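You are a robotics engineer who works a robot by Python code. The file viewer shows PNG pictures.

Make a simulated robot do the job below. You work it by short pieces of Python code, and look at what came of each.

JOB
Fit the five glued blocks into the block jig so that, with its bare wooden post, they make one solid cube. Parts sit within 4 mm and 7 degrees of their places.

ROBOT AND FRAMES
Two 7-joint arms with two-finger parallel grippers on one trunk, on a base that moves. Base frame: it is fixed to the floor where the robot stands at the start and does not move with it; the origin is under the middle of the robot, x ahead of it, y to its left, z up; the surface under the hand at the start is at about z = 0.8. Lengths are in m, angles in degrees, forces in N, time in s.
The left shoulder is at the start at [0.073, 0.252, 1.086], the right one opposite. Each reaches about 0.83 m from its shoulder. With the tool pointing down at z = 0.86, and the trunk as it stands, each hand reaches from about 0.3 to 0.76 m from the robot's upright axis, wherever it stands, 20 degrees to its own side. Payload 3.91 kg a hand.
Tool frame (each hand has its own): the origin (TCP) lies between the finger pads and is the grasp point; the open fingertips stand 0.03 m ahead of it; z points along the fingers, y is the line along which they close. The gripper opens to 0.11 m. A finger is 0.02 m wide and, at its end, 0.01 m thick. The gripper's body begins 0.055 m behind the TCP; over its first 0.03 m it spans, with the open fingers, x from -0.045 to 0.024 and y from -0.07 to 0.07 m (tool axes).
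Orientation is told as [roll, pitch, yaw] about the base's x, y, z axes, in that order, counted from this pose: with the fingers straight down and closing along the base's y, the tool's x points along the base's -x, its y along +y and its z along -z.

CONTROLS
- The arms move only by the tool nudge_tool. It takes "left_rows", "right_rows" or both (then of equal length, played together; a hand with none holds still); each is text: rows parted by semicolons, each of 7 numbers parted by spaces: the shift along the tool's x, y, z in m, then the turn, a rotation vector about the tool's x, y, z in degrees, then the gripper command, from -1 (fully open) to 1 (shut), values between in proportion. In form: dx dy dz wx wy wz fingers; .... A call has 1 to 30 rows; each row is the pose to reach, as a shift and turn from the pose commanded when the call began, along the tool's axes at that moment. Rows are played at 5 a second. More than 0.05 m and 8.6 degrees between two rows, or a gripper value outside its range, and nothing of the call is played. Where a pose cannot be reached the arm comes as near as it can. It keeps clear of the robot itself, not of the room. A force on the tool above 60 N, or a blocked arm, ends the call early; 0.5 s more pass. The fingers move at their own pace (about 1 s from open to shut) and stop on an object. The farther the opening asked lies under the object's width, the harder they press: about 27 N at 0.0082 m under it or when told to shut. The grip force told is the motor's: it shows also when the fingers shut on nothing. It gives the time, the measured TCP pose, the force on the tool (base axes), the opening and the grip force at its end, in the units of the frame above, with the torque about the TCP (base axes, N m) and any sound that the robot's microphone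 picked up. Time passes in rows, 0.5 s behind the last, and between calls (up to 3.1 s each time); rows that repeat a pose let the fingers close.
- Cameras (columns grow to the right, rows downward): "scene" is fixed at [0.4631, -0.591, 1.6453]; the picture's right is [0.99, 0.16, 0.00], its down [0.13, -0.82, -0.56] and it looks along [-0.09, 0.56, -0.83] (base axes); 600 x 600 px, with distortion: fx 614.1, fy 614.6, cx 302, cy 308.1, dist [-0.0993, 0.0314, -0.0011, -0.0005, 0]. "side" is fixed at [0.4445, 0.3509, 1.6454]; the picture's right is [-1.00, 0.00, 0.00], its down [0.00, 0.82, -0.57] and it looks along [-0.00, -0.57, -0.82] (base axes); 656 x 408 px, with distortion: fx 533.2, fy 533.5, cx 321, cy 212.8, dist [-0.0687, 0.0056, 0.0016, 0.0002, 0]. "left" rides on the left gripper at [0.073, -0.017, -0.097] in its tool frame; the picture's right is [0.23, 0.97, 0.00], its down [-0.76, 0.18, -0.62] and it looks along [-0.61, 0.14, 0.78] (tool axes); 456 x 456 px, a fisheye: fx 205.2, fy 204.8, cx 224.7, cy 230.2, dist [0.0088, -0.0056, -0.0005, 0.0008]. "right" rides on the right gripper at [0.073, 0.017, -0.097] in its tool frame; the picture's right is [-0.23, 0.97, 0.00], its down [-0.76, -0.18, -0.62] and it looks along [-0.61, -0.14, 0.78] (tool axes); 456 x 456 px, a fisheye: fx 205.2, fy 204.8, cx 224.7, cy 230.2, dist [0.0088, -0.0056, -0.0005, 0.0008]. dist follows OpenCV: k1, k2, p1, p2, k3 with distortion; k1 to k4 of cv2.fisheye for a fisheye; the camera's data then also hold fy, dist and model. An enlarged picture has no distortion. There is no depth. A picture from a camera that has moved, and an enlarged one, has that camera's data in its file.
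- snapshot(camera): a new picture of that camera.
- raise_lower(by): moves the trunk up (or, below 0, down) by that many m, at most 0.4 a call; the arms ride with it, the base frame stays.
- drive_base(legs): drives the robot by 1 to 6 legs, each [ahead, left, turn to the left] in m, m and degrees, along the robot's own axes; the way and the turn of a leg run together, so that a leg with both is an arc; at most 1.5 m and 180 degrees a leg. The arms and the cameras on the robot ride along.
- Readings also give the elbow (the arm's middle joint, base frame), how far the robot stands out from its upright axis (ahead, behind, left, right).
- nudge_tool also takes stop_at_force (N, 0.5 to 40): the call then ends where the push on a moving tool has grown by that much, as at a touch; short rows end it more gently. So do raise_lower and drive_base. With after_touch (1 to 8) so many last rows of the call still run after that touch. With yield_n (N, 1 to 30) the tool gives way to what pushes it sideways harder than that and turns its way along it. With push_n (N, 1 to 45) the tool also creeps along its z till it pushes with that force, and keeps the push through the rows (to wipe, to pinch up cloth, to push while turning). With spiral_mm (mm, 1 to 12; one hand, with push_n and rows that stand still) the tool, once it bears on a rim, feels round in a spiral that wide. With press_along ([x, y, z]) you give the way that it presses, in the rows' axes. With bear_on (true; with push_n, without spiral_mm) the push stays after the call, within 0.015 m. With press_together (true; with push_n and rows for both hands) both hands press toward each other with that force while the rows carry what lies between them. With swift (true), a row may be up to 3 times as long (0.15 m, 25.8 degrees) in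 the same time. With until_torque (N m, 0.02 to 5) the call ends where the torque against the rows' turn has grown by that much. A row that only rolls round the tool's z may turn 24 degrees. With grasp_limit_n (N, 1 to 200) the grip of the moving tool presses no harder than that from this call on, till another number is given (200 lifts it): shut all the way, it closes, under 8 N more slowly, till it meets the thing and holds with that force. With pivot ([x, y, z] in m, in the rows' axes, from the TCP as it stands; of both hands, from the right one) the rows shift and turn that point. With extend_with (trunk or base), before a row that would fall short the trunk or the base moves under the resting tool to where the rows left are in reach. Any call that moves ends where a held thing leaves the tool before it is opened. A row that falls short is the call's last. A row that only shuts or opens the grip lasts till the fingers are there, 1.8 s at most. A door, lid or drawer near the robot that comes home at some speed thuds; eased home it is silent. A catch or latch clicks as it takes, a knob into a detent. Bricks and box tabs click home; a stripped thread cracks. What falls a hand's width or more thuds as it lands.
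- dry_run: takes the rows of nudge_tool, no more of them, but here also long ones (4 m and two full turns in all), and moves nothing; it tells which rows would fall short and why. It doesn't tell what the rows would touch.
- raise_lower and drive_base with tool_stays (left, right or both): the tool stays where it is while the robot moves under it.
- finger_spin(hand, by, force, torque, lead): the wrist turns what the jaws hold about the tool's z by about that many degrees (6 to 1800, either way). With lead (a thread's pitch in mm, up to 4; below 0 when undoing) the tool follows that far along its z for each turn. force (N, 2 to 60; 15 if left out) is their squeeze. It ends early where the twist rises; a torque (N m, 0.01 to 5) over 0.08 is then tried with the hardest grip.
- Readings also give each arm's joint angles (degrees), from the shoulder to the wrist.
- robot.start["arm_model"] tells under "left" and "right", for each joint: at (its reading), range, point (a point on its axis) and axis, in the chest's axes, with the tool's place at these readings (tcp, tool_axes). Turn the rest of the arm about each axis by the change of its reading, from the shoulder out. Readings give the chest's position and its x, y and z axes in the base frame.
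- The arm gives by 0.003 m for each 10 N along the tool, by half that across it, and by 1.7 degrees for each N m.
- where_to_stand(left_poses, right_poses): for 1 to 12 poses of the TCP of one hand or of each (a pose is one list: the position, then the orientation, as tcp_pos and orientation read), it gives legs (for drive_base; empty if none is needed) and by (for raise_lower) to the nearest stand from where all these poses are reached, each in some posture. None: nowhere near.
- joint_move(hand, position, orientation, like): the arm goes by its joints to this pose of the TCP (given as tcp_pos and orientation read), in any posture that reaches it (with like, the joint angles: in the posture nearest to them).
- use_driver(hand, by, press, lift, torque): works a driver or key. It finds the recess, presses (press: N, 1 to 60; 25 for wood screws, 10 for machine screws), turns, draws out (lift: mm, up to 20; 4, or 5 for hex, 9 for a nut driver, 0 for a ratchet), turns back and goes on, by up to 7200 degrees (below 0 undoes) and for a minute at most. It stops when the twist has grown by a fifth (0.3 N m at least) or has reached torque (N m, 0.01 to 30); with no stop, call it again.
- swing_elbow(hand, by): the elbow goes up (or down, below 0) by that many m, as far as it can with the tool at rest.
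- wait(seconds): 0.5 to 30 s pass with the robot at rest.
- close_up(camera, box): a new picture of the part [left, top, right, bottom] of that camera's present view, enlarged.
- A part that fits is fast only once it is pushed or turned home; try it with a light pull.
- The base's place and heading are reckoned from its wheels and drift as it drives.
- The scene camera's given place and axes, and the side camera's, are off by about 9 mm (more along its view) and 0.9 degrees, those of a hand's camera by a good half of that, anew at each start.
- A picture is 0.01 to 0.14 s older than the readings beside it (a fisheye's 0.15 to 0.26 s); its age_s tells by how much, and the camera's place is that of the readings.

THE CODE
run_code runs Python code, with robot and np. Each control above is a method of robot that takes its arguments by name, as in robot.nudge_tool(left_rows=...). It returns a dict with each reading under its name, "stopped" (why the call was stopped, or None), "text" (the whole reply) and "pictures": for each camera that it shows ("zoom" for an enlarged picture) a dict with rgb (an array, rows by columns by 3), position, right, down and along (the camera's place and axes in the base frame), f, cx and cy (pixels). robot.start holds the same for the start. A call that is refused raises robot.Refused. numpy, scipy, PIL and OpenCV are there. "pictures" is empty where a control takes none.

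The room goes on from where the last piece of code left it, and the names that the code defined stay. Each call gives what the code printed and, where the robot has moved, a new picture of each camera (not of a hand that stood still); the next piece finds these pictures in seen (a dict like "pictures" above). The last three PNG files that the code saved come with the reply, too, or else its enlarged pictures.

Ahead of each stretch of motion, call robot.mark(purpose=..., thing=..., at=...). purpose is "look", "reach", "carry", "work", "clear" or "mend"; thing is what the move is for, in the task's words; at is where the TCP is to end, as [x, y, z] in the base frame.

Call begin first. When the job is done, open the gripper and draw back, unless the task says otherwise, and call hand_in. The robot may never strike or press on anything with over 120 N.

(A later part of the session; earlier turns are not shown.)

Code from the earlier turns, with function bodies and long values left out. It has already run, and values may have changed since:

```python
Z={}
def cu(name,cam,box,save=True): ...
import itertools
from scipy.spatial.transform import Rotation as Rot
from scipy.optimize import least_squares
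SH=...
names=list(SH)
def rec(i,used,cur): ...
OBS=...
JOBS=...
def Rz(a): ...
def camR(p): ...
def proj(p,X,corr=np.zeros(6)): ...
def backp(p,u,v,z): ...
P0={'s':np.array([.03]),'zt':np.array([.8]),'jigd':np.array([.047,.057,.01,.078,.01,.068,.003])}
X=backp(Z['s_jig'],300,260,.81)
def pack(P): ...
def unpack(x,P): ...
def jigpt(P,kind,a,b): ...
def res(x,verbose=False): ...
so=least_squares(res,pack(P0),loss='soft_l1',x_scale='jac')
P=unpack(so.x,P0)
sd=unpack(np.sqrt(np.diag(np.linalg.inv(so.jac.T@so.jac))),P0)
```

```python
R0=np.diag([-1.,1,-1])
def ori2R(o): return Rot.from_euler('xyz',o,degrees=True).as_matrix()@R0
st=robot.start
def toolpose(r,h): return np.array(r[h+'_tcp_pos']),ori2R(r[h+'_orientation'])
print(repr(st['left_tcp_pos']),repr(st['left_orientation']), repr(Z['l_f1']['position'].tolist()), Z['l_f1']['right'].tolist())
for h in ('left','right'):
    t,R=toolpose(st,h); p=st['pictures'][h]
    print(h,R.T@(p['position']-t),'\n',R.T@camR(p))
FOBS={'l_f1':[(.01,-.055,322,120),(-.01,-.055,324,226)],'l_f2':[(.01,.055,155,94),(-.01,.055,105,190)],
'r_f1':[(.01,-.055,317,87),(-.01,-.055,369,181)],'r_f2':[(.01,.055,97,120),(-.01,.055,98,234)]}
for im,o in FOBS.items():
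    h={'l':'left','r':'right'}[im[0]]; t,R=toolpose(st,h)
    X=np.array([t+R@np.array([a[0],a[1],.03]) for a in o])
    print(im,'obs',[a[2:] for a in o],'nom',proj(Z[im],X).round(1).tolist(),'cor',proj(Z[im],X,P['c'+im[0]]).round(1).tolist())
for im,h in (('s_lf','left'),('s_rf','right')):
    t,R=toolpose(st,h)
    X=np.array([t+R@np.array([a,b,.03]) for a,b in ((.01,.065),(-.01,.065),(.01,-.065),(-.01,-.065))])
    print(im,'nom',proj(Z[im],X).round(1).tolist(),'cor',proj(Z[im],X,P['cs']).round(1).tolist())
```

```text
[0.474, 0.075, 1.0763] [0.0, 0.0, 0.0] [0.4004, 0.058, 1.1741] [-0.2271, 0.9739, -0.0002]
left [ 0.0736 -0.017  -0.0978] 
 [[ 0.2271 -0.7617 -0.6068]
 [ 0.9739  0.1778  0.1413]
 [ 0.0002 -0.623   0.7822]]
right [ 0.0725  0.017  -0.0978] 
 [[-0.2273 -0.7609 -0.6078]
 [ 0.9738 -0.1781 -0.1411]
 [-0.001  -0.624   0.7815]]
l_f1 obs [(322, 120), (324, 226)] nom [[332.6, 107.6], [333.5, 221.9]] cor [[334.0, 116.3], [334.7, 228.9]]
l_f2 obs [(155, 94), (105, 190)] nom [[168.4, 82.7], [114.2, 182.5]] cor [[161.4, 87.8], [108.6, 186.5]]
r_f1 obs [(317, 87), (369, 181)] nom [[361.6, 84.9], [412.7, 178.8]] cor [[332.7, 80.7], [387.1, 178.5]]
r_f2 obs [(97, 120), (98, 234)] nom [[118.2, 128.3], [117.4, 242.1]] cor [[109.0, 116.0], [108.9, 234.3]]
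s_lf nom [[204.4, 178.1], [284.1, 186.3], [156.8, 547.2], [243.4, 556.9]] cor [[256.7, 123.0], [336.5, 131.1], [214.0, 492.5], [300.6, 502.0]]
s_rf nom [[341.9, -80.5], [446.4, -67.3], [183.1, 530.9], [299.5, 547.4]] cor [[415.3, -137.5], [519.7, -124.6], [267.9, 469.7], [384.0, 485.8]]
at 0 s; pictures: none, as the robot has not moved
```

```python
src=r'''
import numpy as np, cv2
from PIL import Image
from scipy.spatial.transform import Rotation as Rot
from scipy.optimize import least_squares
from scipy.ndimage import map_coordinates, gaussian_filter1d
def orth(R):
    U,_,Vt=np.linalg.svd(R); return U@Vt
def rv(v): return Rot.from_rotvec(v).as_matrix()
HAND={'l':'left','r':'right'}
MOUNT={}
for c,sg in (('l',1),('r',-1)):
    p=robot.start['pictures']['left']; t,R=toolpose(robot.start,'left')
    M=orth(R.T@camR(p)); 
    if sg<0: M=np.diag([1,-1,1.])@M@np.diag([-1,1,1.])
    MOUNT[c]=(np.array([.07305,-.017*sg,-.0978]),M)
Q={}; PRI={}   # parameters and priors (mean, sd)
def addp(k,v,sd=None,mean=None):
    Q[k]=np.array(v,float)
    if sd is not None: PRI[k]=(np.array(v if mean is None else mean,float),np.ones(len(v))*np.array(sd,float))
TOOL={}  # key -> (t,R) as read
def addtool(key,r,h):
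    TOOL[key]=toolpose(r,h); addp('n'+key,np.zeros(6),[.0004]*3+[.002]*3)
def tool(Q,key):
    t,R=TOOL[key]; n=Q['n'+key]; return t+n[:3],rv(n[3:])@R
def cam(Q,sh):
    p=sh['p']; c=sh['c']; R=sh['R']; pos=p['position']
    if c in 'lr':
        t,_=TOOL[sh['tk']]; n=Q['n'+sh['tk']]; D=rv(n[3:]); pos=t+n[:3]+D@(pos-t); R=D@R
    k=Q['c'+c]
    return pos+R@k[:3],R@rv(k[3:])
def pr(Q,sh,X,cm=None):
    pos,R=cm if cm is not None else cam(Q,sh); p=sh['p']; q=(np.atleast_2d(X)-pos)@R; f=p['f']*(1+Q['f'+sh['c']][0])
    return np.c_[f*q[:,0]/q[:,2]+p['cx'],f*q[:,1]/q[:,2]+p['cy']]
def jigpose(Q): return np.array([Q['jig'][0],Q['jig'][1],Q['zt'][0]+Q['jigd'][4]]),Rz(Q['jig'][2])
def opose(Q,o):
    # o=(shape,mode,key[,toolkey]); origin = bottom middle of cell (0,0,0)
    if o[1]=='jig': return jigpose(Q)
    v=Q[o[2]]
    if o[1]=='table': return np.array([v[0],v[1],Q['zt'][0]]),Rz(v[2])
    if o[1]=='injig':
        t,R=jigpose(Q); yaw,c=GOAL[o[0]]
        return t+R@(np.array([c[0]-1,c[1]-1,c[2]])*Q['s'][0]+v[:3]),R@rv(v[3:])@Rz(yaw)
    if o[1]=='hand':
        t,R=tool(Q,o[3]); t0,Rr=HELD[o[2]]
        D=rv(v[3:]); return t+R@(v[:3]+D@t0),R@D@Rr
GOAL={'red':(-90,(0,2,0)),'blue':(180,(2,0,0)),'green':(0,(0,1,0)),'white':(90,(1,2,0+1)),'yellow':(90,(2,0,1))}
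HELD={}
SH['post']=[(1,1,0),(1,1,1)]
E3=np.eye(3,dtype=int)
def boxes(Q,o):
    t,R=opose(Q,o); s=Q['s'][0]; h=(s-Q['gr'][0])/2
    B=[(t+R@((np.array(c)+[0,0,.5])*s-[0,0,Q['gr'][0]/2]),R,np.ones(3)*h) for c in SH[o[0]]]
    if o[0]=='post':
        ai,ao,hr,pl,hp=Q['jigd'][:5]; m=(ai+ao)/2; w=(ao-ai)/2
        for a in (-1,1):
            B.append((t+R@[a*m,0,hr/2],R,np.array([w,ao,hr/2]))); B.append((t+R@[0,a*m,hr/2],R,np.array([ao,w,hr/2])))
        B.append((t+R@[0,0,-hp/2],R,np.array([pl,pl,hp/2])))
    return B
def handboxes(t,R,w):
    B=[(t+R@[-.01,0,-.085],R,np.array([.037,.074,.032])),(t+R@[0,0,-.2],R,np.array([.05,.05,.09]))]
    for a in (-1,1):
        B.append((t+R@[0,a*(w/2+.005),.0],R,np.array([.0115,.0068,.0315])))
        B.append((t+R@[0,a*(w/2+.009),-.02],R,np.array([.0135,.0108,.034])))
    return B
def hidden(X,pos,B,eps=.0007):
    hid=np.zeros(len(X),bool)
    for c,R,h in B:
        a=(X-c)@R; b=(pos-c)@R; d=b-a; L=np.linalg.norm(d,axis=1); d=d/L[:,None]; d[np.abs(d)<1e-9]=1e-9
        t1=(-h-a)/d; t2=(h-a)/d; tn=np.minimum(t1,t2).max(1); tf=np.maximum(t1,t2).min(1)
        hid|=(tf>np.maximum(tn,eps)+1e-5)&(tn<L)
    return hid
def edgepts(Q,o,pos,nper=5):
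    """rows: A (times s), Bg (times g), Br (times r), J (3x5, times jig sizes), tangent, type"""
    t,R=opose(Q,o); s=Q['s'][0]; cl=R.T@(pos-t); cells=set(SH[o[0]]); out=[]; Z5=np.zeros((3,5))
    for c in SH[o[0]]:
        cc=np.array(c)+[0,0,.5]
        for i,j in ((0,1),(0,2),(1,2)):
            k=3-i-j
            for a in (-1,1):
                for b in (-1,1):
                    n1=a*E3[i]; n2=b*E3[j]; o1=tuple(c+n1) in cells; o2=tuple(c+n2) in cells; o3=tuple(c+n1+n2) in cells
                    if o3 or (o1 and o2): continue
                    for u in np.linspace(-.33,.33,nper):
                        A=cc+.5*(n1+n2)+u*E3[k]; v=cl-A*s; v/=np.linalg.norm(v); dz=np.array([0,0,-.5])
                        if o1 or o2:
                            nf,ns=(n2,n1) if o1 else (n1,n2)
                            if ns.sum()<0 or v@nf<.45: continue
                            out.append((A,-.5*nf+dz,-.5*nf,Z5,E3[k],'g',nf))
                        else:
                            f1,f2=v@n1,v@n2
                            if f1>.12 and f2>.12: m=(n1+n2)/2**.5; ty='c'
                            elif max(f1,f2)>.12 and min(f1,f2)<-.02:
                                m=np.cross(v,E3[k]); m/=np.linalg.norm(m); m*=np.sign(m@(n1+n2)); ty='s'
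                                if c[2]==0 and (n1[2]<0 or n2[2]<0) and o[1]!='hand': continue
                            else: continue
                            out.append((A,-.5*(n1+n2)+dz,m-(n1+n2),Z5,E3[k],ty,m))
    if o[0]=='post':
        z3=np.zeros(3)
        for i in (0,1):
            for a in (-1,1):
                n=a*E3[i]; tt=E3[1-i]
                for u in np.linspace(-.88,.88,3*nper):
                    for idx in (0,1,3):
                        J=np.zeros((3,5)); J[:,idx]=n+u*tt
                        if idx<3: J[2,2]=1
                        X=J@Q['jigd'][:5]; v=cl-X; v/=np.linalg.norm(v); nn=-n if idx==0 else n
                        if v@nn>.15 and idx<3: out.append((z3,z3,z3,J,tt,'j',(nn+E3[2])/2**.5))
                        elif v@nn<-.05 and idx!=1: 
                            m=np.cross(v,tt); m/=np.linalg.norm(m); m*=np.sign(m@(nn+E3[2]))
                            out.append((z3,z3,(m-nn-E3[2])*(idx==3),J,tt,'k' if idx==0 else 's',m))
    return [np.array([r[i] for r in out]) for i in range(7)]
def ept(Q,o,e):
    t,R=opose(Q,o); return (e[0]*Q['s'][0]+e[1]*Q['gr'][0]+e[2]*Q['gr'][1]+e[3]@Q['jigd'][:5])@R.T+t
SHOT={}
def addshot(name,c,objs,tk=None,hands=(),occ=(),mask=None):
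    p=Z[name]; lab=cv2.cvtColor(p['rgb'].astype(np.float32)/255,cv2.COLOR_RGB2Lab)
    SHOT[name]=dict(p=p,c=c,R=orth(camR(p)),objs=list(objs),tk=tk,hands=list(hands),lab=lab,meas=[],occ=list(occ),mask=mask)
def measure(name,win_mm=1.5,nper=5):
    sh=SHOT[name]; cm=cam(Q,sh); pos=cm[0]; H,W=sh['lab'].shape[:2]
    B=[b for o in sh['objs']+sh['occ'] for b in boxes(Q,o)]; HB=[b for k,w in sh['hands'] for b in handboxes(*tool(Q,k),w)]
    sh['meas']=[]
    for o in sh['objs']:
        e=edgepts(Q,o,pos,nper); X=ept(Q,o,e); _,R=opose(Q,o)
        M=e[6]@R.T; ok=~hidden(X+M*.0011,pos,B)&~hidden(X,pos,HB)
        ok&=~hidden(X-M*.0012*(e[5]=='s')[:,None]+.004*(pos-X)/np.linalg.norm(pos-X,axis=1)[:,None]+M*.0011*(e[5]!='s')[:,None],pos,B)
        uv=pr(Q,sh,X,cm); T=pr(Q,sh,X+e[4]@R.T*.001,cm)-uv; tl=np.linalg.norm(T,axis=1); T/=tl[:,None]; N=np.c_[-T[:,1],T[:,0]]
        dep=(X-pos)@cm[1][:,2]; ppm=sh['p']['f']/dep*.001
        ok&=(dep>.02)&(uv[:,0]>10)&(uv[:,0]<W-10)&(uv[:,1]>10)&(uv[:,1]<H-10)&(tl>.35*ppm)
        if sh['mask'] is not None: ok&=~sh['mask'](uv[:,0],uv[:,1])
        keep=[];q=[];sg=[]
        for i in np.where(ok)[0]:
            w=max(3,win_mm*ppm[i]); ds=np.arange(-w-4,w+4.01,.25); ts=np.linspace(-1.6,1.6,9)*tl[i]
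            G=uv[i]+ds[:,None,None]*N[i]+ts[None,:,None]*T[i]
            prof=np.stack([map_coordinates(sh['lab'][...,k],[G[...,1],G[...,0]],order=1,mode='nearest').mean(1) for k in range(3)],1)
            ty=e[5][i]
            if ty=='g':
                sgm=max(1,.25*ppm[i])*4; sc=gaussian_filter1d(prof[:,0],sgm,order=2,mode='nearest')*sgm**2; thr=1.2
            else:
                sgm=max(.9,(.25 if ty=='c' else .1)*ppm[i])*4; g=gaussian_filter1d(prof,sgm,axis=0,order=1,mode='nearest')*sgm
                sc=np.linalg.norm(g*([.6,1,1] if ty=='s' else [1,.5,.5]),axis=1); thr=1.5
            sw=np.where(np.abs(ds)<=w,sc*np.exp(-.5*(ds/w)**2),-1); j=sw.argmax()
            while 0<j<len(ds)-1 and max(sc[j-1],sc[j+1])>sc[j]: j+=1 if sc[j+1]>sc[j-1] else -1
            if sc[j]<thr or abs(ds[j])>w: continue
            keep.append(i); q.append(uv[i]+ds[j]*N[i]); sg.append(np.hypot({'s':.12,'g':.18,'c':.35,'j':.15,'k':.25}[ty]*ppm[i],.6)*2)
        if keep: sh['meas'].append((o,[a[keep] for a in e],N[keep],np.array(q),np.array(sg),ppm[keep]))
def shres(Q,name):
    sh=SHOT[name]; cm=cam(Q,sh)
    return np.concatenate([((pr(Q,sh,ept(Q,o,e),cm)-q)*N).sum(1)/sg for o,e,N,q,sg,_ in sh['meas']]+[np.zeros(0)])
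def deps(name):
    sh=SHOT[name]; d={'c'+sh['c'],'f'+sh['c'],'s','gr','zt','jigd','jig'}
    if sh['tk']: d.add('n'+sh['tk'])
    for o in sh['objs']:
        d.add(o[2])
        if o[1]=='hand': d.add('n'+o[3])
    return d
EXTRA={}  # name -> (deps, fn(Q))
def solve(shots=None,free=None,it=6):
    shots=list(SHOT) if shots is None else shots
    blocks=[(deps(n),(lambda Q,n=n:shres(Q,n)),True) for n in shots]+[(d,f,False) for d,f in EXTRA.values()]
    free=[k for k in Q if free is None or k in free]; idx={}; n=0
    for k in free: idx[k]=n; n+=len(Q[k])
    for _ in range(it):
        A=np.zeros((n,n)); b=np.zeros(n)
        for d,f,rob in blocks:
            ks=[k for k in free if k in d]
            if not ks: continue
            r=f(Q)
            if not len(r): continue
            cols=[];J=[]
            for k in ks:
                for i in range(len(Q[k])):
                    Q[k][i]+=1e-6; J.append((f(Q)-r)/1e-6); Q[k][i]-=1e-6; cols.append(idx[k]+i)
            J=np.array(J).T; w=1/(1+(r/.9)**2) if rob else np.ones(len(r))
            A[np.ix_(cols,cols)]+=J.T@(J*w[:,None]); b[cols]+=J.T@(w*r)
        for k in free:
            sl=np.arange(idx[k],idx[k]+len(Q[k]))
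            if k in PRI: m,s=PRI[k]; A[sl,sl]+=1/s**2; b[sl]+=(Q[k]-m)/s**2
            else: A[sl,sl]+=1e-3
        dx=np.linalg.solve(A,-b)
        for k in free: Q[k]+=dx[idx[k]:idx[k]+len(Q[k])]
    C=np.sqrt(np.diag(np.linalg.inv(A))); return {k:C[idx[k]:idx[k]+len(Q[k])] for k in free}
def report(names=None):
    for n in names or SHOT:
        sh=SHOT[n]; cm=cam(Q,sh)
        print(n,' '.join('%s:%d/%.2f'%(o[0],len(q),np.median(np.abs(((pr(Q,sh,ept(Q,o,e),cm)-q)*N).sum(1)/ppm))) for o,e,N,q,sg,ppm in sh['meas']),end=' | ')
    print()
def overlay(name,sc=1.5,full=False):
    sh=SHOT[name]; im=cv2.resize(sh['p']['rgb'],None,fx=sc,fy=sc,interpolation=cv2.INTER_CUBIC); cm=cam(Q,sh)
    def dot(u,col,r): cv2.circle(im,tuple(int(x) for x in np.rint(((u+.5)*sc-.5)*16)),int(r*16),col,-1,cv2.LINE_AA,4)
    if full:
        B=[b for o in sh['objs']+sh['occ'] for b in boxes(Q,o)]
        for o in sh['objs']:
            e=edgepts(Q,o,cm[0],9); X=ept(Q,o,e); ok=~hidden(X+e[6]@opose(Q,o)[1].T*.0011,cm[0],B)
            for u in pr(Q,sh,X[ok],cm):
                if np.abs(u).max()<3000: dot(u,(255,0,255),1.2)
    else:
        for o,e,N,q,sg,_ in sh['meas']:
            for u in q: dot(u,(0,255,255),2)
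            for u in pr(Q,sh,ept(Q,o,e),cm): dot(u,(255,0,255),1.3)
    return im
def sheet(names,fn,sc=1.3,full=False,cols=2):
    ims=[overlay(n,sc,full) for n in names]; h=max(i.shape[0] for i in ims); w=max(i.shape[1] for i in ims)
    rows=-(-len(ims)//cols); S=np.zeros((rows*h,min(cols,len(ims))*w,3),np.uint8)
    for k,i in enumerate(ims): S[k//cols*h:k//cols*h+i.shape[0],k%cols*w:k%cols*w+i.shape[1]]=i
    Image.fromarray(S).save(fn)
'''
open('lib.py','w').write(src); exec(src)
addp('s',[.0248],[.001]); addp('gr',[.0005,.001],[.0006,.0005]); addp('zt',P['zt']); addp('jigd',P['jigd'][:5],.002); addp('jig',P['jig'])
for c,k in zip('sdlr',[1,1,.55,.55]):
    addp('c'+c,P['c'+c],k*np.array([.005,.005,.008,.009,.009,.009]),np.zeros(6)); addp('f'+c,[0.],[.003])
for n in names: addp(n,P[n])
addtool('l0',st,'left'); addtool('r0',st,'right')
TB={n:(n,'table',n) for n in names}; JIG=('post','jig','jig'); TB['jig']=JIG
masks={'s_yellow':lambda u,v:u<250,'d_red':lambda u,v:(u<290)&(v>195),'d_yellow':lambda u,v:u<300,'d_jig':lambda u,v:(v<158)|(v>220)|(u<255)}
for im in Z:
    c,n=im.split('_')
    if n in TB and im!='l_jig':
        addshot(im,c,[TB[n]],tk=c+'0' if c in 'lr' else None,hands=[('l0',.11),('r0',.11)] if c in 'lr' else [],mask=masks.get(im))
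addshot('l_jig','l',[JIG,TB['red']],tk='l0')
addp('fing',[.0098,.0555,.030],[.0005,.0008,.0007])
def fres(Q):
    r=[]
    for im,o in FOBS.items():
        c=im[0]; t,R=tool(Q,c+'0'); sh=dict(p=Z[im],c=c,R=orth(camR(Z[im])),tk=c+'0')
        X=np.array([t+R@(np.array([np.sign(a[0]),np.sign(a[1]),1])*Q['fing']) for a in o])
        r.append((pr(Q,sh,X)-np.array([a[2:] for a in o])).ravel()/2.5)
    return np.concatenate(r)
EXTRA['fing']=({'fing','cl','cr','fl','fr'},fres)
for w in (1.5,1.0,.8):
    for n in SHOT: measure(n,w)
    sd=solve()
report()
for k in Q: print(k,Q[k],sd[k])
print(fres(Q)*2.5)
sheet(['s_jig','s_red','s_blue','s_white'],'a.png'); sheet(['r_jig','l_blue','l_green','r_red'],'b.png',1.6)
```

```text
s_jig post:124/0.14 | s_red red:55/0.09 | s_white white:91/0.07 | s_yellow yellow:62/0.07 | s_blue blue:75/0.07 | s_green green:97/0.07 | d_green green:50/0.10 | d_red red:43/0.12 | d_yellow yellow:11/0.07 | l_yellow yellow:40/0.08 | l_blue blue:49/0.09 | l_green green:98/0.10 | r_white white:113/0.11 | r_red red:65/0.11 | r_jig post:129/0.13 | d_jig  | l_white white:70/0.12 | r_yellow yellow:75/0.12 | r_blue blue:85/0.11 | l_jig post:124/0.26 red:84/0.25 | 
s [0.0251] [0.0001]
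gr [0.0007 0.0004] [0.0001 0.0002]
zt [0.7969] [0.0022]
jigd [0.0384 0.0458 0.0072 0.0648 0.0119] [0.0001 0.0002 0.0003 0.0002 0.0003]
jig [ 0.4122 -0.1228 -8.8802] [0.001  0.0004 0.1302]
cs [-0.0137  0.0005 -0.0002 -0.0131  0.0006 -0.0008] [0.0016 0.0015 0.0028 0.001  0.0013 0.0015]
fs [-0.0006] [0.0025]
cd [ 0.0019  0.0043  0.0014 -0.0034 -0.0041 -0.0043] [0.0031 0.0017 0.003  0.0014 0.0031 0.002 ]
fd [0.] [0.0028]
cl [ 0.0012 -0.0007 -0.0011  0.0033  0.0031  0.0002] [0.0004 0.0006 0.0017 0.0022 0.0022 0.0019]
fl [-0.0009] [0.002]
cr [0.0037 0.0013 0.0044 0.0094 0.0089 0.0042] [0.0004 0.0006 0.0016 0.0021 0.0022 0.0019]
fr [0.0009] [0.0016]
red [  0.382   -0.33   -13.6861] [0.0011 0.0008 0.1704]
blue [0.4849 0.0388 3.9008] [0.0011 0.0005 0.1685]
green [ 0.6385 -0.0118 15.1545] [0.0015 0.0005 0.1657]
white [ 0.5972 -0.2391 38.6158] [0.0014 0.0006 0.1514]
yellow [  0.3371   0.0372 -28.496 ] [0.0009 0.0005 0.1602]
nl0 [ 0.0001 -0.     -0.0001  0.0005  0.0005 -0.0002] [0.0004 0.0004 0.0004 0.0018 0.0019 0.0018]
nr0 [0.     0.     0.0001 0.0011 0.0012 0.001 ] [0.0004 0.0004 0.0004 0.0018 0.0018 0.0018]
fing [0.0096 0.0555 0.0299] [0.0002 0.0006 0.0007]
[-0.2011 -0.6015 -0.8278  1.6614  1.0505  0.2784  0.258  -1.3426 -0.3796 -1.0429  1.1586 -1.5684 -0.0871  1.2667 -0.1804  0.6717]
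at 0 s; pictures: a.png, b.png
```

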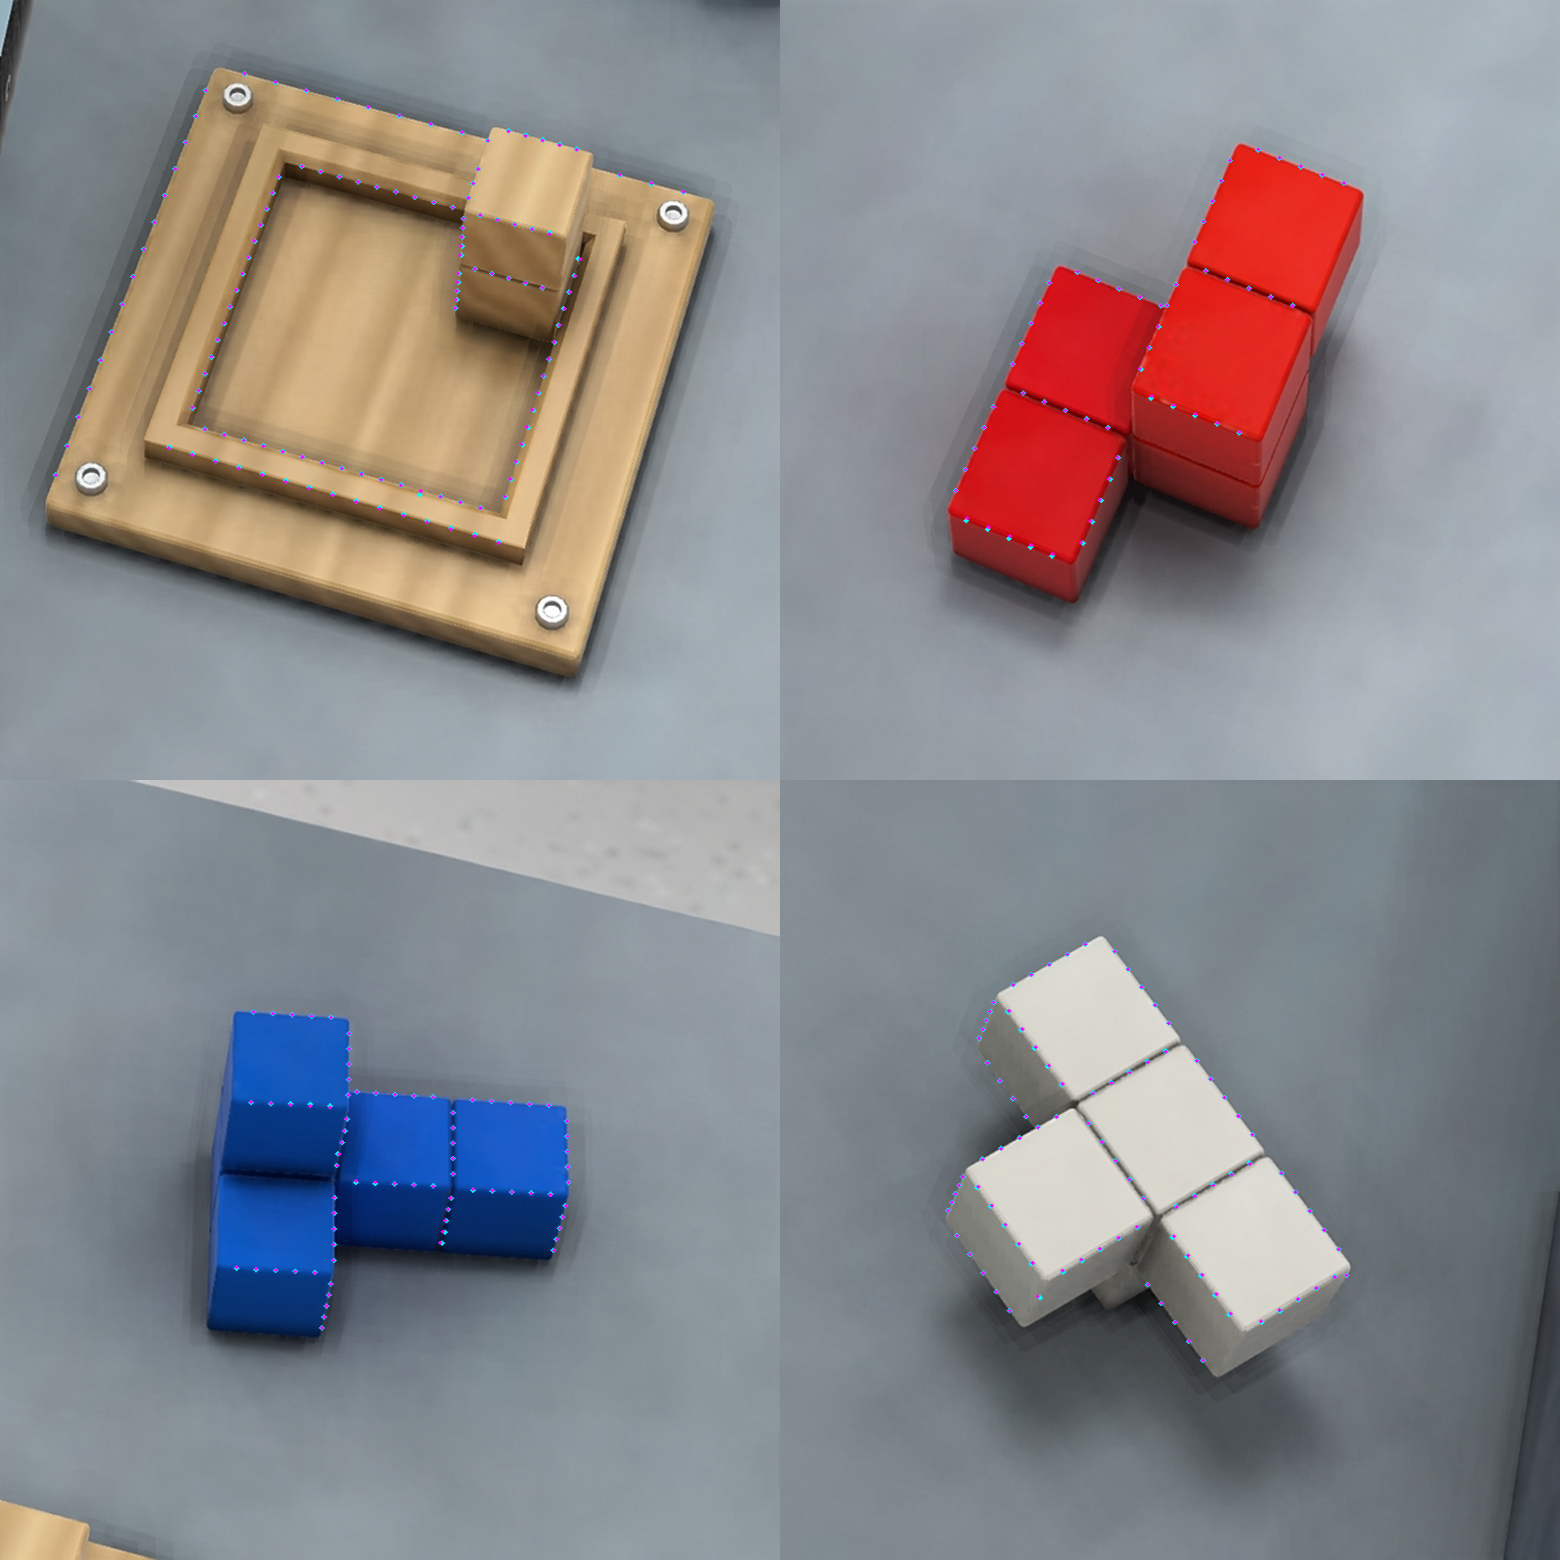

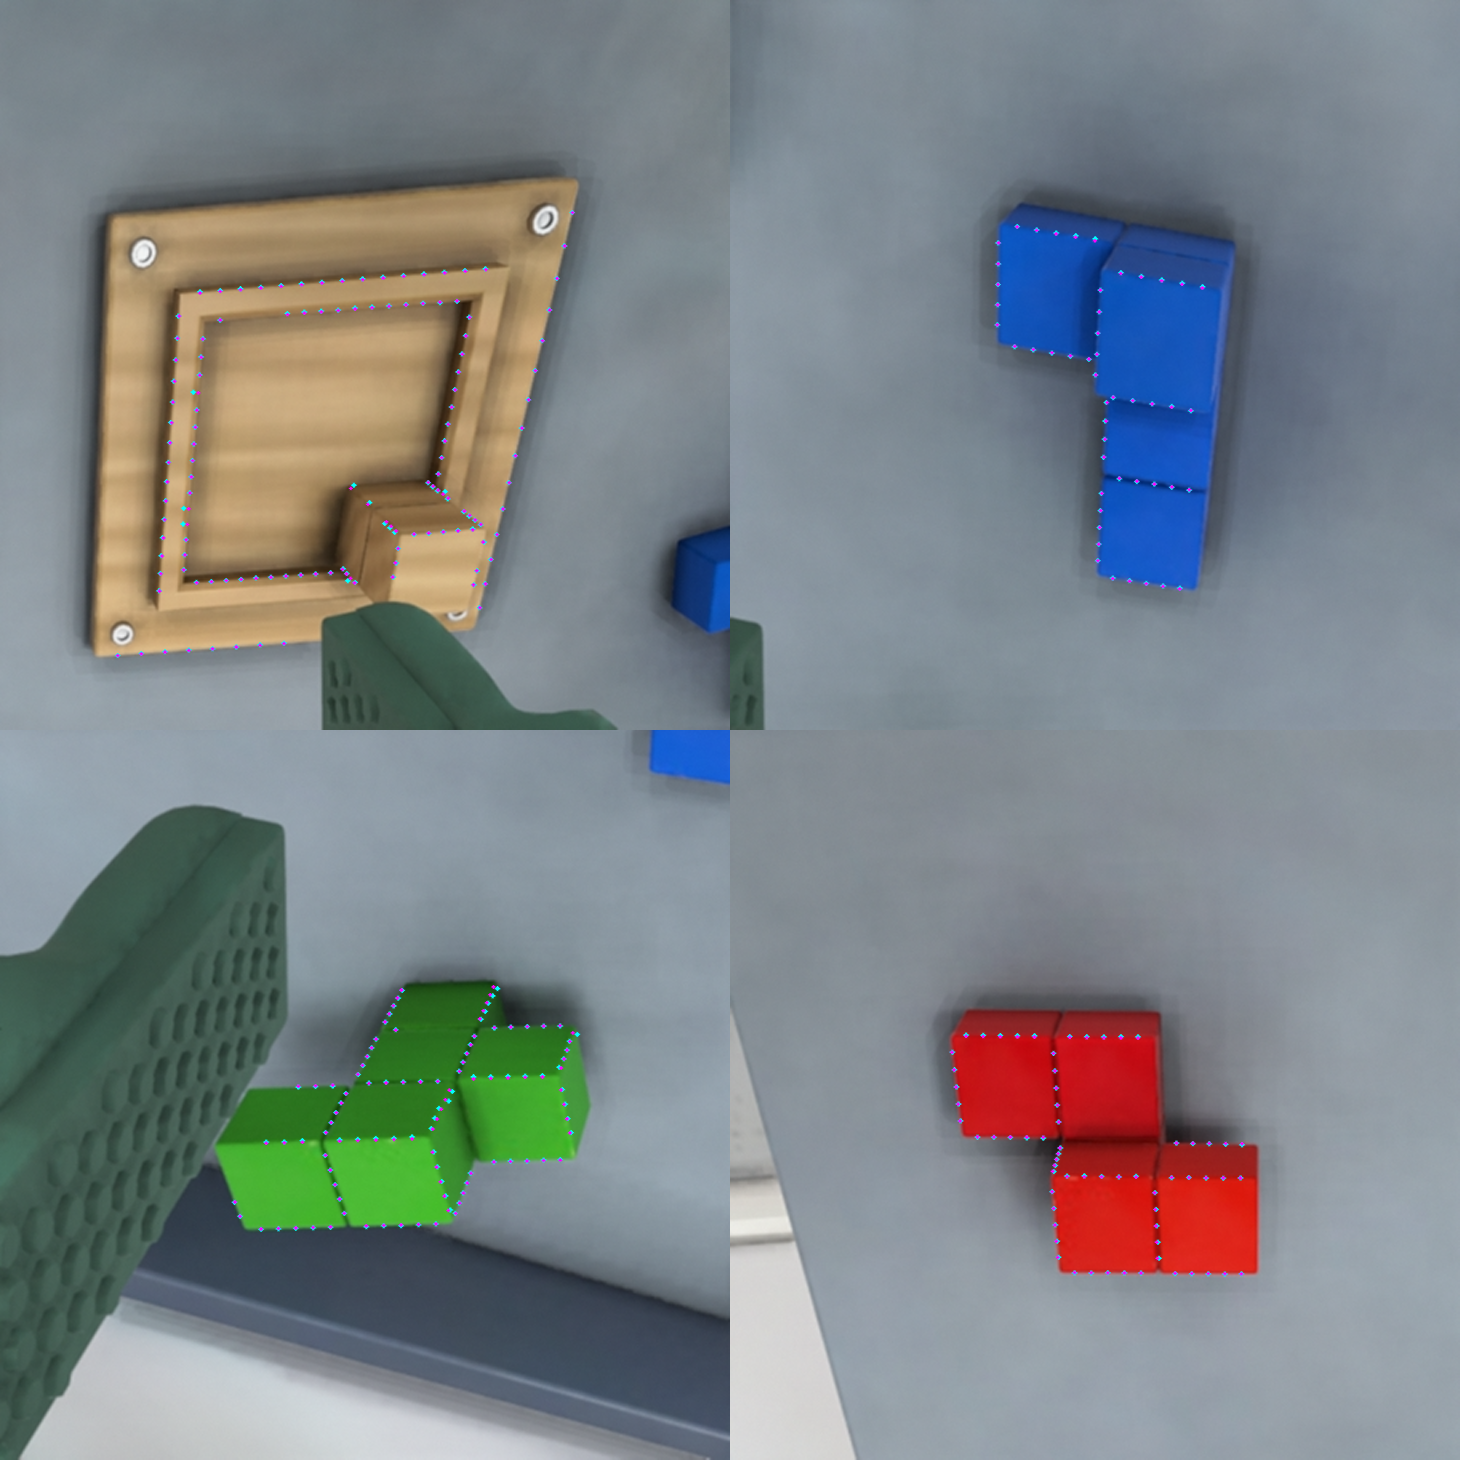

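```python
src2=r'''
CMD={h:toolpose(robot.start,h) for h in ('left','right')}; GW={'left':.11,'right':.11}; LAST=robot.start
def Ry(yaw): return Rz(yaw)@R0
def yawof(R): return np.degrees(np.arctan2(-R[1,0],-R[0,0]))
def gcmd(w): return float(np.clip(1-2*w/.11,-1,1))
def mkrows(h,poses,base=None):
    t0,Rc=base or CMD[h]; out=[]
    for t,R,w in poses:
        out.append(' '.join('%.5f'%x for x in np.r_[Rc.T@(t-t0),Rot.from_matrix(Rc.T@R).as_rotvec(degrees=True),gcmd(w)]))
    return '; '.join(out)
def show(r,hs=('left','right')):
    print('t',r['time'],'stopped',r['stopped'])
    for h in hs: print(h,r[h+'_tcp_pos'],r[h+'_orientation'],'F',r[h+'_force'],'T',r[h+'_ft_torque'],'w',r[h+'_grip_width'],r[h+'_grip_force'],'q',r[h+'_joint angles'],'el',r[h+'_elbow'])
    print('chest',r['chest position'],'base',r['robot x, y, heading'])
def go(**kw):
    global LAST
    ps={h:kw.pop(h) for h in ('left','right') if h in kw}; n=max(len(p) for p in ps.values())
    ps={h:list(p)+[p[-1]]*(n-len(p)) for h,p in ps.items()}
    r=robot.nudge_tool(**{h+'_rows':mkrows(h,p) for h,p in ps.items()},**kw); LAST=r
    for h,p in ps.items():
        CMD[h]=toolpose(r,h) if r['stopped'] else p[-1][:2]; GW[h]=p[-1][2]
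        t,R=toolpose(r,h); print(h,'off aim mm',(t-p[-1][0])*1000,'deg',Rot.from_matrix(R@p[-1][1].T).as_rotvec(degrees=True))
    show(r,list(ps)); extra=[l for l in r['text'].split('\n') if not l.startswith(('left_','right_','time','chest','trunk','robot x','stands'))]
    print(extra); return r
def grasp_pose(n,cell,dyaw,ztop,o=None):
    """TCP over the point cell (cube units) of block n, ztop above the block's foot"""
    t,R=opose(Q,o or TB[n]); return t+R@np.array([cell[0]*Q['s'][0],cell[1]*Q['s'][0],ztop]),R@Ry(dyaw)
'''
open('lib2.py','w').write(src2); exec(src2)
for n in names: addp('j'+n,np.zeros(6),[.001,.001,.0005,.004,.004,.015])
INJ={n:(n,'injig','j'+n) for n in names}
def test(h,n,cell,dyaw,zt):
    t,R=grasp_pose(n,cell,dyaw,zt); t2,R2=grasp_pose(n,cell,dyaw,zt,INJ[n]); up=np.array([0,0,.1])
    y1=yawof(R); y2=y1+{'blue':167.2,'red':-85.2,'yellow':109.6,'green':-24,'white':42.5}[n]
    ps=[(t+up,R,.05),(t,R,.05),(t+up,R,.05),((t+t2)/2+up,Ry((y1+y2)/2),.05),(t2+up,R2,.05),(t2,R2,.05)]
    r=robot.dry_run(**{h+'_rows':mkrows(h,ps)}); print(h,n,t,round(y1,1),t2,round(y2,1),r['text'])
test('left','blue',(0,0),0,.059); test('left','blue',(0,0),-90,.059)
test('left','yellow',(0,.5),0,.059); test('left','yellow',(0,1),90,.059); test('left','yellow',(0,1),-90,.059)
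test('left','green',(0,-.5),0,.084)
test('right','red',(1,1),90,.059); test('right','red',(1,1.5),0,.059); test('right','white',(0,0),0,.059)
```

```text
left blue [0.4849 0.0388 0.8559] 3.9 [ 0.4331 -0.1515  0.8678] 171.1 every row is in reach
left blue [0.4849 0.0388 0.8559] -86.1 [ 0.4331 -0.1515  0.8678] 81.1 left hand would fall short: row 1, 2, 3, 4 (row 1: joint 7 at its end (1 is at the shoulder); short by 0.021 m and 15.0 degrees; another posture of the arm reaches the last pose; with extend_with the robot looks for a place from which the rows are in reach)
left yellow [0.3431 0.0482 0.8559] -28.5 [ 0.4207 -0.1496  0.8929] 81.1 every row is in reach
left yellow [0.3491 0.0593 0.8559] 61.5 [ 0.4083 -0.1477  0.8929] 171.1 every row is in reach
left yellow [0.3491 0.0593 0.8559] -118.5 [ 0.4083 -0.1477  0.8929] -8.9 left hand would fall short: row 1, 2, 3, 4 (row 1: joint 6, 7 at its end (1 is at the shoulder); short by 0.038 m and 27.0 degrees; another posture of the arm reaches the last pose; with extend_with the robot looks for a place from which the rows are in reach)
left green [ 0.6417 -0.0239  0.8809] 15.2 [ 0.3854 -0.1314  0.8928] -8.8 left hand would fall short: row 3 (row 3: the arm would meet the robot's body; short by 0.015 m and 0.0 degrees; another posture of the arm reaches the last pose; with extend_with the robot looks for a place from which the rows are in reach)
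right red [ 0.4124 -0.3116  0.8559] 76.3 [ 0.4122 -0.1228  0.8678] -8.9 every row is in reach
right red [ 0.4154 -0.2994  0.8559] -13.7 [ 0.4246 -0.1248  0.8678] -98.9 right hand would fall short: row 5, 6 (row 5: joint 2, 7 at its end (1 is at the shoulder); short by 0.005 m and 2.0 degrees; another posture of the arm reaches the last pose; with extend_with the robot looks for a place from which the rows are in reach)
right white [ 0.5972 -0.2391  0.8559] 38.6 [ 0.416  -0.098   0.8929] 81.1 right hand would fall short: row 5, 6 (row 5: joint 2 at its end (1 is at the shoulder); short by 0.024 m and 4.0 degrees; another posture of the arm reaches the last pose; with extend_with the robot looks for a place from which the rows are in reach)
at 0 s; pictures: scene, side
```

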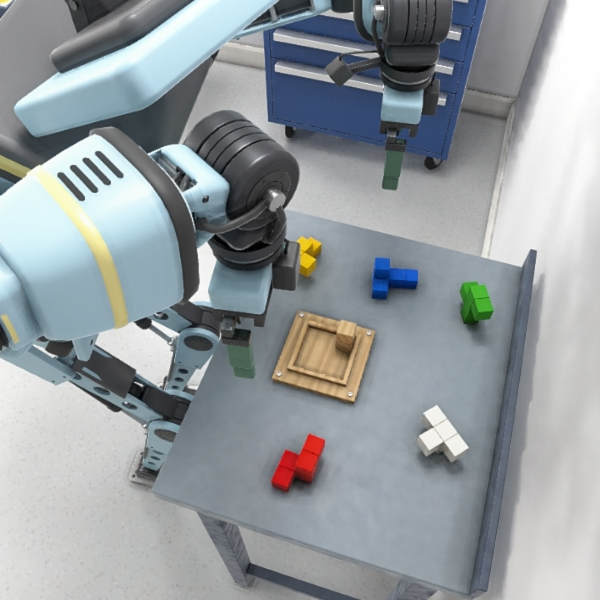

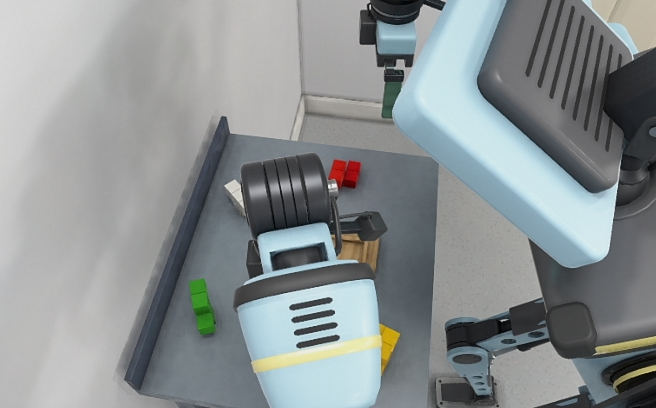

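```python
src3=r'''
from scipy.spatial.transform import Slerp
def ease(u): return u*u*(3-2*u)
def spath(pts,rad=.03):
    """polyline with rounded corners, dense"""
    pts=[np.array(p,float) for p in pts]; out=[pts[0]]
    for a,b,c in zip(pts,pts[1:],pts[2:]):
        ra=min(rad,np.linalg.norm(b-a)*.5); rc=min(rad,np.linalg.norm(c-b)*.5)
        p=b+(a-b)/np.linalg.norm(a-b)*ra; q=b+(c-b)/np.linalg.norm(c-b)*rc
        out+=[(1-u)**2*p+2*u*(1-u)*b+u*u*q for u in np.linspace(0,1,12)]
    out.append(pts[-1]); out=np.array(out); L=np.r_[0,np.cumsum(np.linalg.norm(np.diff(out,axis=0),axis=1))]
    return lambda s: np.array([np.interp(s*L[-1],L,out[:,k]) for k in range(3)]),L[-1]
def trap(u,a=.25):
    u=float(np.clip(u,0,1)); v=1/(1-a)
    return v*u*u/(2*a) if u<a else (1-v*(1-u)**2/(2*a) if u>1-a else v*(u-a/2))
def move(h,pts,R1,w1,n,turn=(0,1),grip=(0,1),rad=.03,start=None,w0=None,via=None,a=.25):
    t0,Ra=start or CMD[h]; w0=GW[h] if w0 is None else w0; f,L=spath([t0]+list(pts),rad)
    dv=Rot.from_matrix(R1@Ra.T).as_rotvec()
    if via is not None and np.sign(dv[2])!=via: dv=dv*(1-2*np.pi/np.linalg.norm(dv))
    out=[]
    for i in range(1,n+1):
        u=i/n; k=trap((u-turn[0])/(turn[1]-turn[0]),.15); g=np.clip((u-grip[0])/(grip[1]-grip[0]),0,1)
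        out.append((f(trap(u,a)),rv(dv*k)@Ra,w0+(w1-w0)*g))
    return out
def steps(h,ps,start=None):
    pp=[start or CMD[h]]+[p[:2] for p in ps]
    return (round(max(np.linalg.norm(a[0]-b[0]) for a,b in zip(pp,pp[1:])),4),round(max(np.degrees(Rot.from_matrix(a[1]@b[1].T).magnitude()) for a,b in zip(pp,pp[1:])),2))
CN={'s':'scene','d':'side','l':'left','r':'right'}
def corners(objs):
    return np.array([c+R@(h*np.array(sg)) for o in objs for c,R,h in boxes(Q,o) for sg in itertools.product((-1,1),repeat=3)])
def zoom_on(name,c,X,pad=1.15,minw=0):
    p=robot.snapshot(camera=CN[c])['pictures'][CN[c]]; uv=proj(p,X,Q['c'+c]); H,W=p['rgb'].shape[:2]
    lo,hi=uv.min(0),uv.max(0); m=(lo+hi)/2; w=min(max((hi-lo).max()*pad,min(H,W)/6,minw),min(H,W)-1)
    x0=np.clip(m[0]-w/2,0,W-w); y0=np.clip(m[1]-w/2,0,H-w)
    Z[name]=robot.close_up(camera=CN[c],box=[int(x0),int(y0),int(x0+w),int(y0+w)])['pictures']['zoom']
NT=[0]
def newtools():
    NT[0]+=1; k=str(NT[0]); addtool('l'+k,LAST,'left'); addtool('r'+k,LAST,'right'); return k
def look(k,c,tag,on,objs=None,occ=(),X=None,mask=None):
    name='%s%s_%s'%(c,k,tag); zoom_on(name,c,corners(on) if X is None else X)
    addshot(name,c,on if objs is None else objs,tk=c+k if c in 'lr' else None,hands=[('l'+k,LAST['left_grip_width']),('r'+k,LAST['right_grip_width'])],occ=occ,mask=mask); return name
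def refit(new,wins=(3,1.5,.8),free=None,first=None):
    for i,w in enumerate(wins):
        for n in new: measure(n,w)
        sd=solve(free=first if (first and i==0) else free,it=4)
    report(new); return sd
'''
open('lib3.py','w').write(src3); exec(src3)
tg,Rg=grasp_pose('blue',(0,0),0,.059)
ps=move('left',[tg+[0,0,.09],tg+[0,0,.035]],Rg,.05,8,grip=(0,.8))
print(steps('left',ps))
robot.mark(purpose='reach',thing='blue block',at=tg.tolist())
r=go(left=ps)
k=newtools()
new=[look(k,'l','blue',[TB['blue']]),look(k,'l','jig',[JIG]),look(k,'l','green',[TB['green']]),look(k,'s','yellow',[TB['yellow']],mask=masks['s_yellow'])][:3]
del SHOT['s1_yellow']
sd=refit(new)
for kk in ('s','gr','zt','jigd','jig','cl','cr','cs','blue','nl1'): print(kk,Q[kk],sd[kk])
sheet(new,'a.png',1.5)
```

```text
(np.float64(0.0317), np.float64(0.57))
left off aim mm [-0.3125 -1.297  -0.3001] deg [-0.0136  0.1995 -0.0008]
t 2.1 stopped None
left [0.4846, 0.0375, 0.8906] [0.0, 0.2, 3.9] F [0.0, -0.2, 0.0] T [-0.06, 0.01, 0.0] w 0.0493 0.1 q [120.2, 19.3, -90.5, 98.3, -90.3, 89.4, -97.0] el [0.3992, 0.3396, 1.0845]
chest [0.0558, -0.0002, 1.0974] base [0.0002, -0.0004, -0.0]
["left joints allow a turn about the tool's z of: [70.0, -270.0]"]
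l1_blue  | l1_jig post:102/0.13 | l1_green  | 
s [0.0251] [0.0001]
gr [0.0007 0.0004] [0.0001 0.0002]
zt [0.7974] [0.0019]
jigd [0.0384 0.0456 0.0072 0.0647 0.0119] [0.0001 0.0001 0.0002 0.0002 0.0002]
jig [ 0.4124 -0.1232 -8.9512] [0.0009 0.0003 0.1199]
cl [ 0.0015 -0.0007 -0.0007  0.0036  0.0013  0.0011] [0.0004 0.0006 0.0016 0.0019 0.0019 0.0017]
cr [0.0038 0.0013 0.0048 0.0093 0.0086 0.0047] [0.0004 0.0006 0.0016 0.0021 0.0022 0.0019]
cs [-0.0139  0.0007  0.0004 -0.0131  0.0011 -0.0001] [0.0015 0.0014 0.0027 0.001  0.0013 0.0015]
blue [0.4852 0.0381 3.8493] [0.001  0.0004 0.167 ]
nl1 [-0.0002  0.0007 -0.0002 -0.0001  0.0006 -0.0016] [0.0003 0.0003 0.0004 0.0016 0.0017 0.0017]
at 2 s; pictures: scene, left, side, a.png
```

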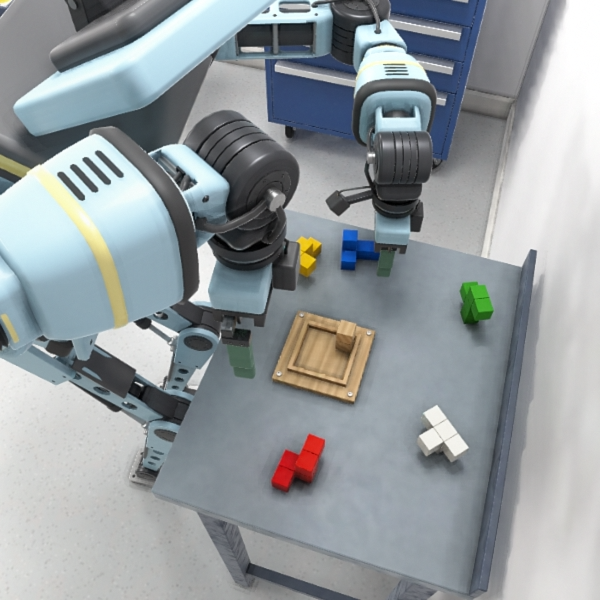

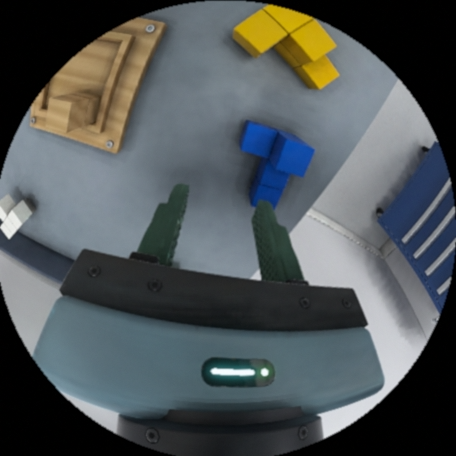

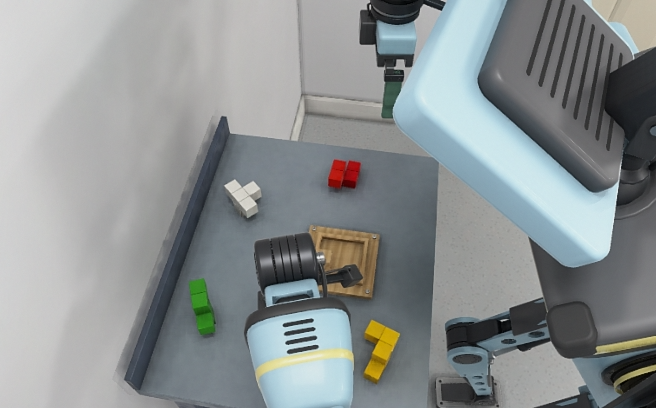

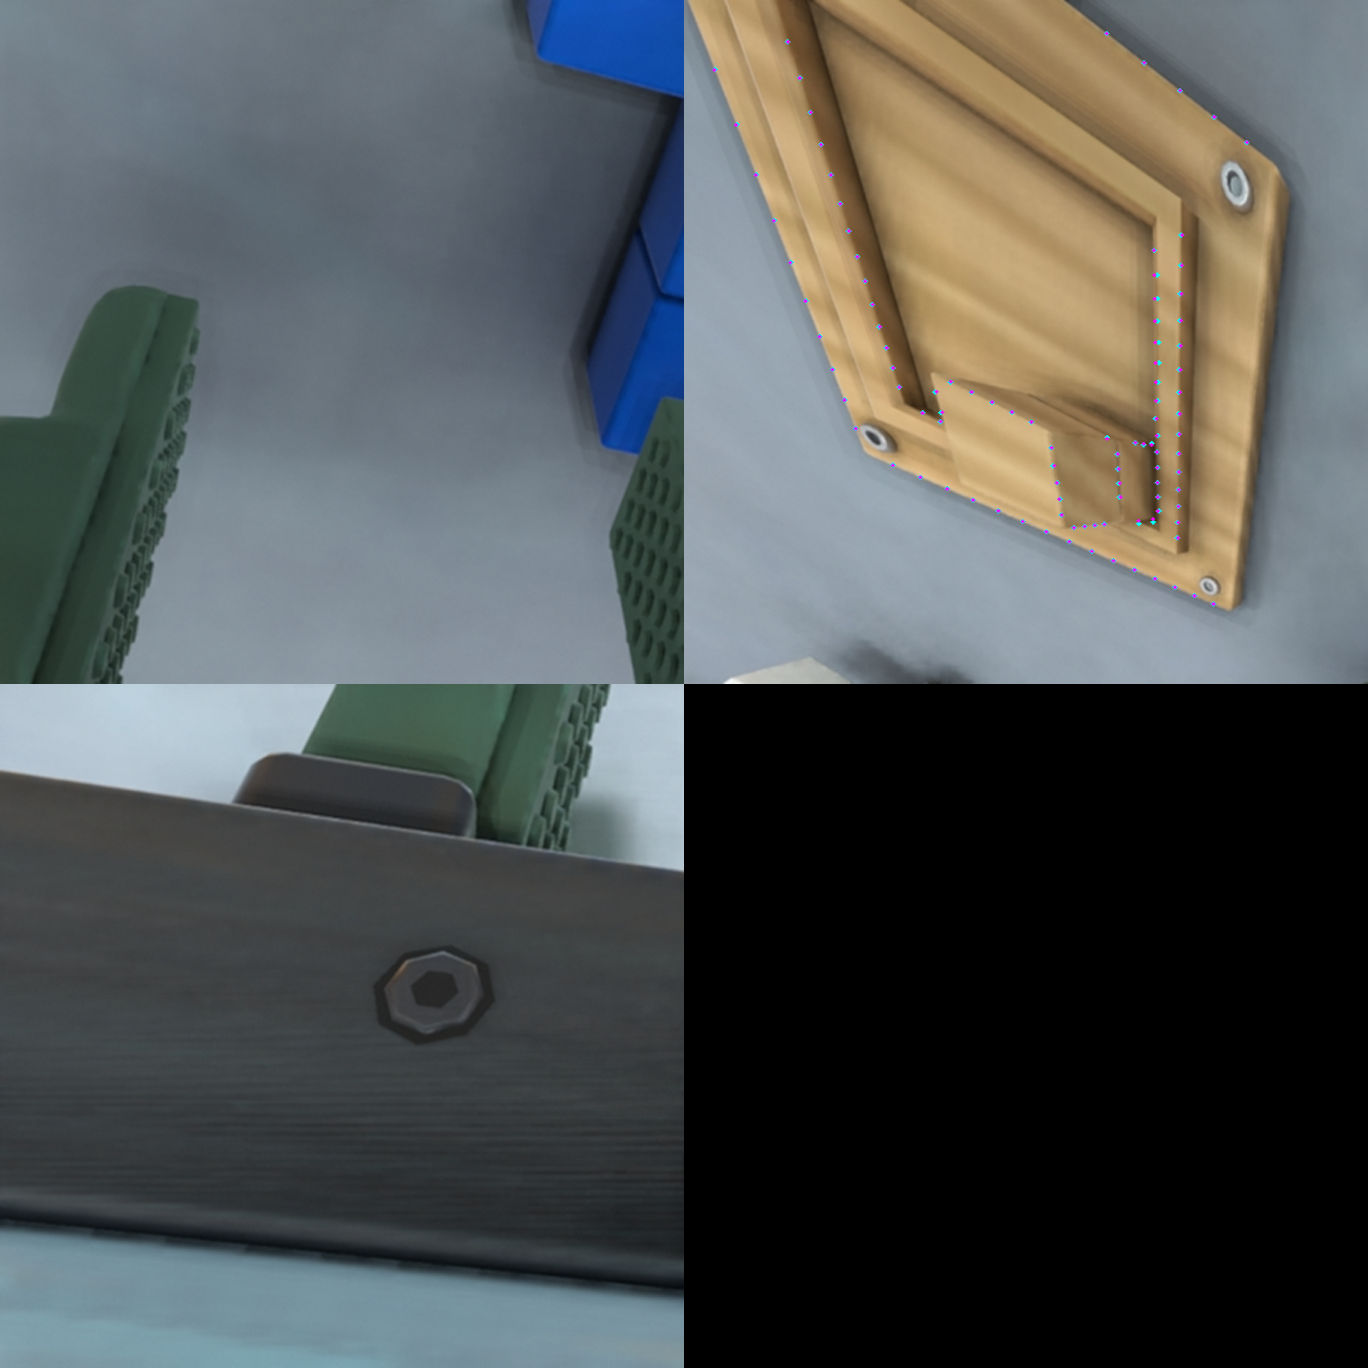

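```python
print(r['text'])
for n in ('l1_blue','l1_green'): del SHOT[n]
cu('s1_blue','scene',[310,200,410,300]); cu('l1_blue','left',[225,110,325,210])
r2=robot.snapshot(camera='scene'); print(r2['time'], {a:r2[a] for a in r2 if 'left_' in a})
# first guess from the top cube's top face in the hand camera
Image.fromarray(np.abs(r2['pictures']['scene']['rgb'].astype(int)-st['pictures']['scene']['rgb']).astype(np.uint8)).save('diff.png')
```

```text
time: 2.1
left_tcp_pos: [0.4846, 0.0375, 0.8906]
left_orientation: [0.0, 0.2, 3.9]
left_force: [0.0, -0.2, 0.0]
left_ft_torque: [-0.06, 0.01, 0.0]
left_grip_width: 0.0493
left_grip_force: 0.1
left_joint angles: [120.2, 19.3, -90.5, 98.3, -90.3, 89.4, -97.0]
left_elbow: [0.3992, 0.3396, 1.0845]
right_tcp_pos: [0.3476, -0.2571, 1.1237]
right_orientation: [0.0, -0.1, 0.0]
right_force: [-0.3, -0.1, -0.3]
right_ft_torque: [-0.02, -0.01, -0.02]
right_grip_width: 0.1098
right_grip_force: 0.0
right_joint angles: [21.5, 133.5, 39.1, 123.6, 138.7, -84.1, 50.1]
right_elbow: [0.1352, -0.4809, 1.3244]
left joints allow a turn about the tool's z of: [70.0, -270.0]
trunk travel left (down, up): [-0.35, 0.164]
robot x, y, heading: [0.0002, -0.0004, -0.0]
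stands out: [0.531, 0.306, 0.39, 0.558]
chest position: [0.0558, -0.0002, 1.0974]
chest axes: [[0.8601, 0.0, -0.5101], [0.0, 1.0, 0.0], [0.5101, 0.0, 0.8601]]
s1_blue {'position': array([ 0.4631, -0.591 ,  1.6453]), 'right': array([0.9879, 0.1553, 0.    ]), 'down': array([ 0.1282, -0.8154, -0.5646]), 'along': array([-0.0877,  0.5577, -0.8254]), 'f': 3660.1, 'cx': -47.6, 'cy': 647.6, 'age_s': 0.054, 'rgb': (600, 600, 3)}
l1_blue {'position': array([0.4129, 0.0145, 0.9883]), 'right': array([-0.2936,  0.9559,  0.0001]), 'down': array([0.7501, 0.2303, 0.62  ]), 'along': array([ 0.5927,  0.182 , -0.7846]), 'f': 720.1, 'cx': 7.8, 'cy': 527.1, 'age_s': 0.176, 'rgb': (456, 456, 3)}
Traceback (most recent call last):
  File "code16", line 5, in <module>
    r2=robot.snapshot(camera='scene'); print(r2['time'], {a:r2[a] for a in r2 if 'left_' in a})
                                             ~~^^^^^^^^
KeyError: 'time'
at 2 s; pictures: s1_blue.png, l1_blue.png
```

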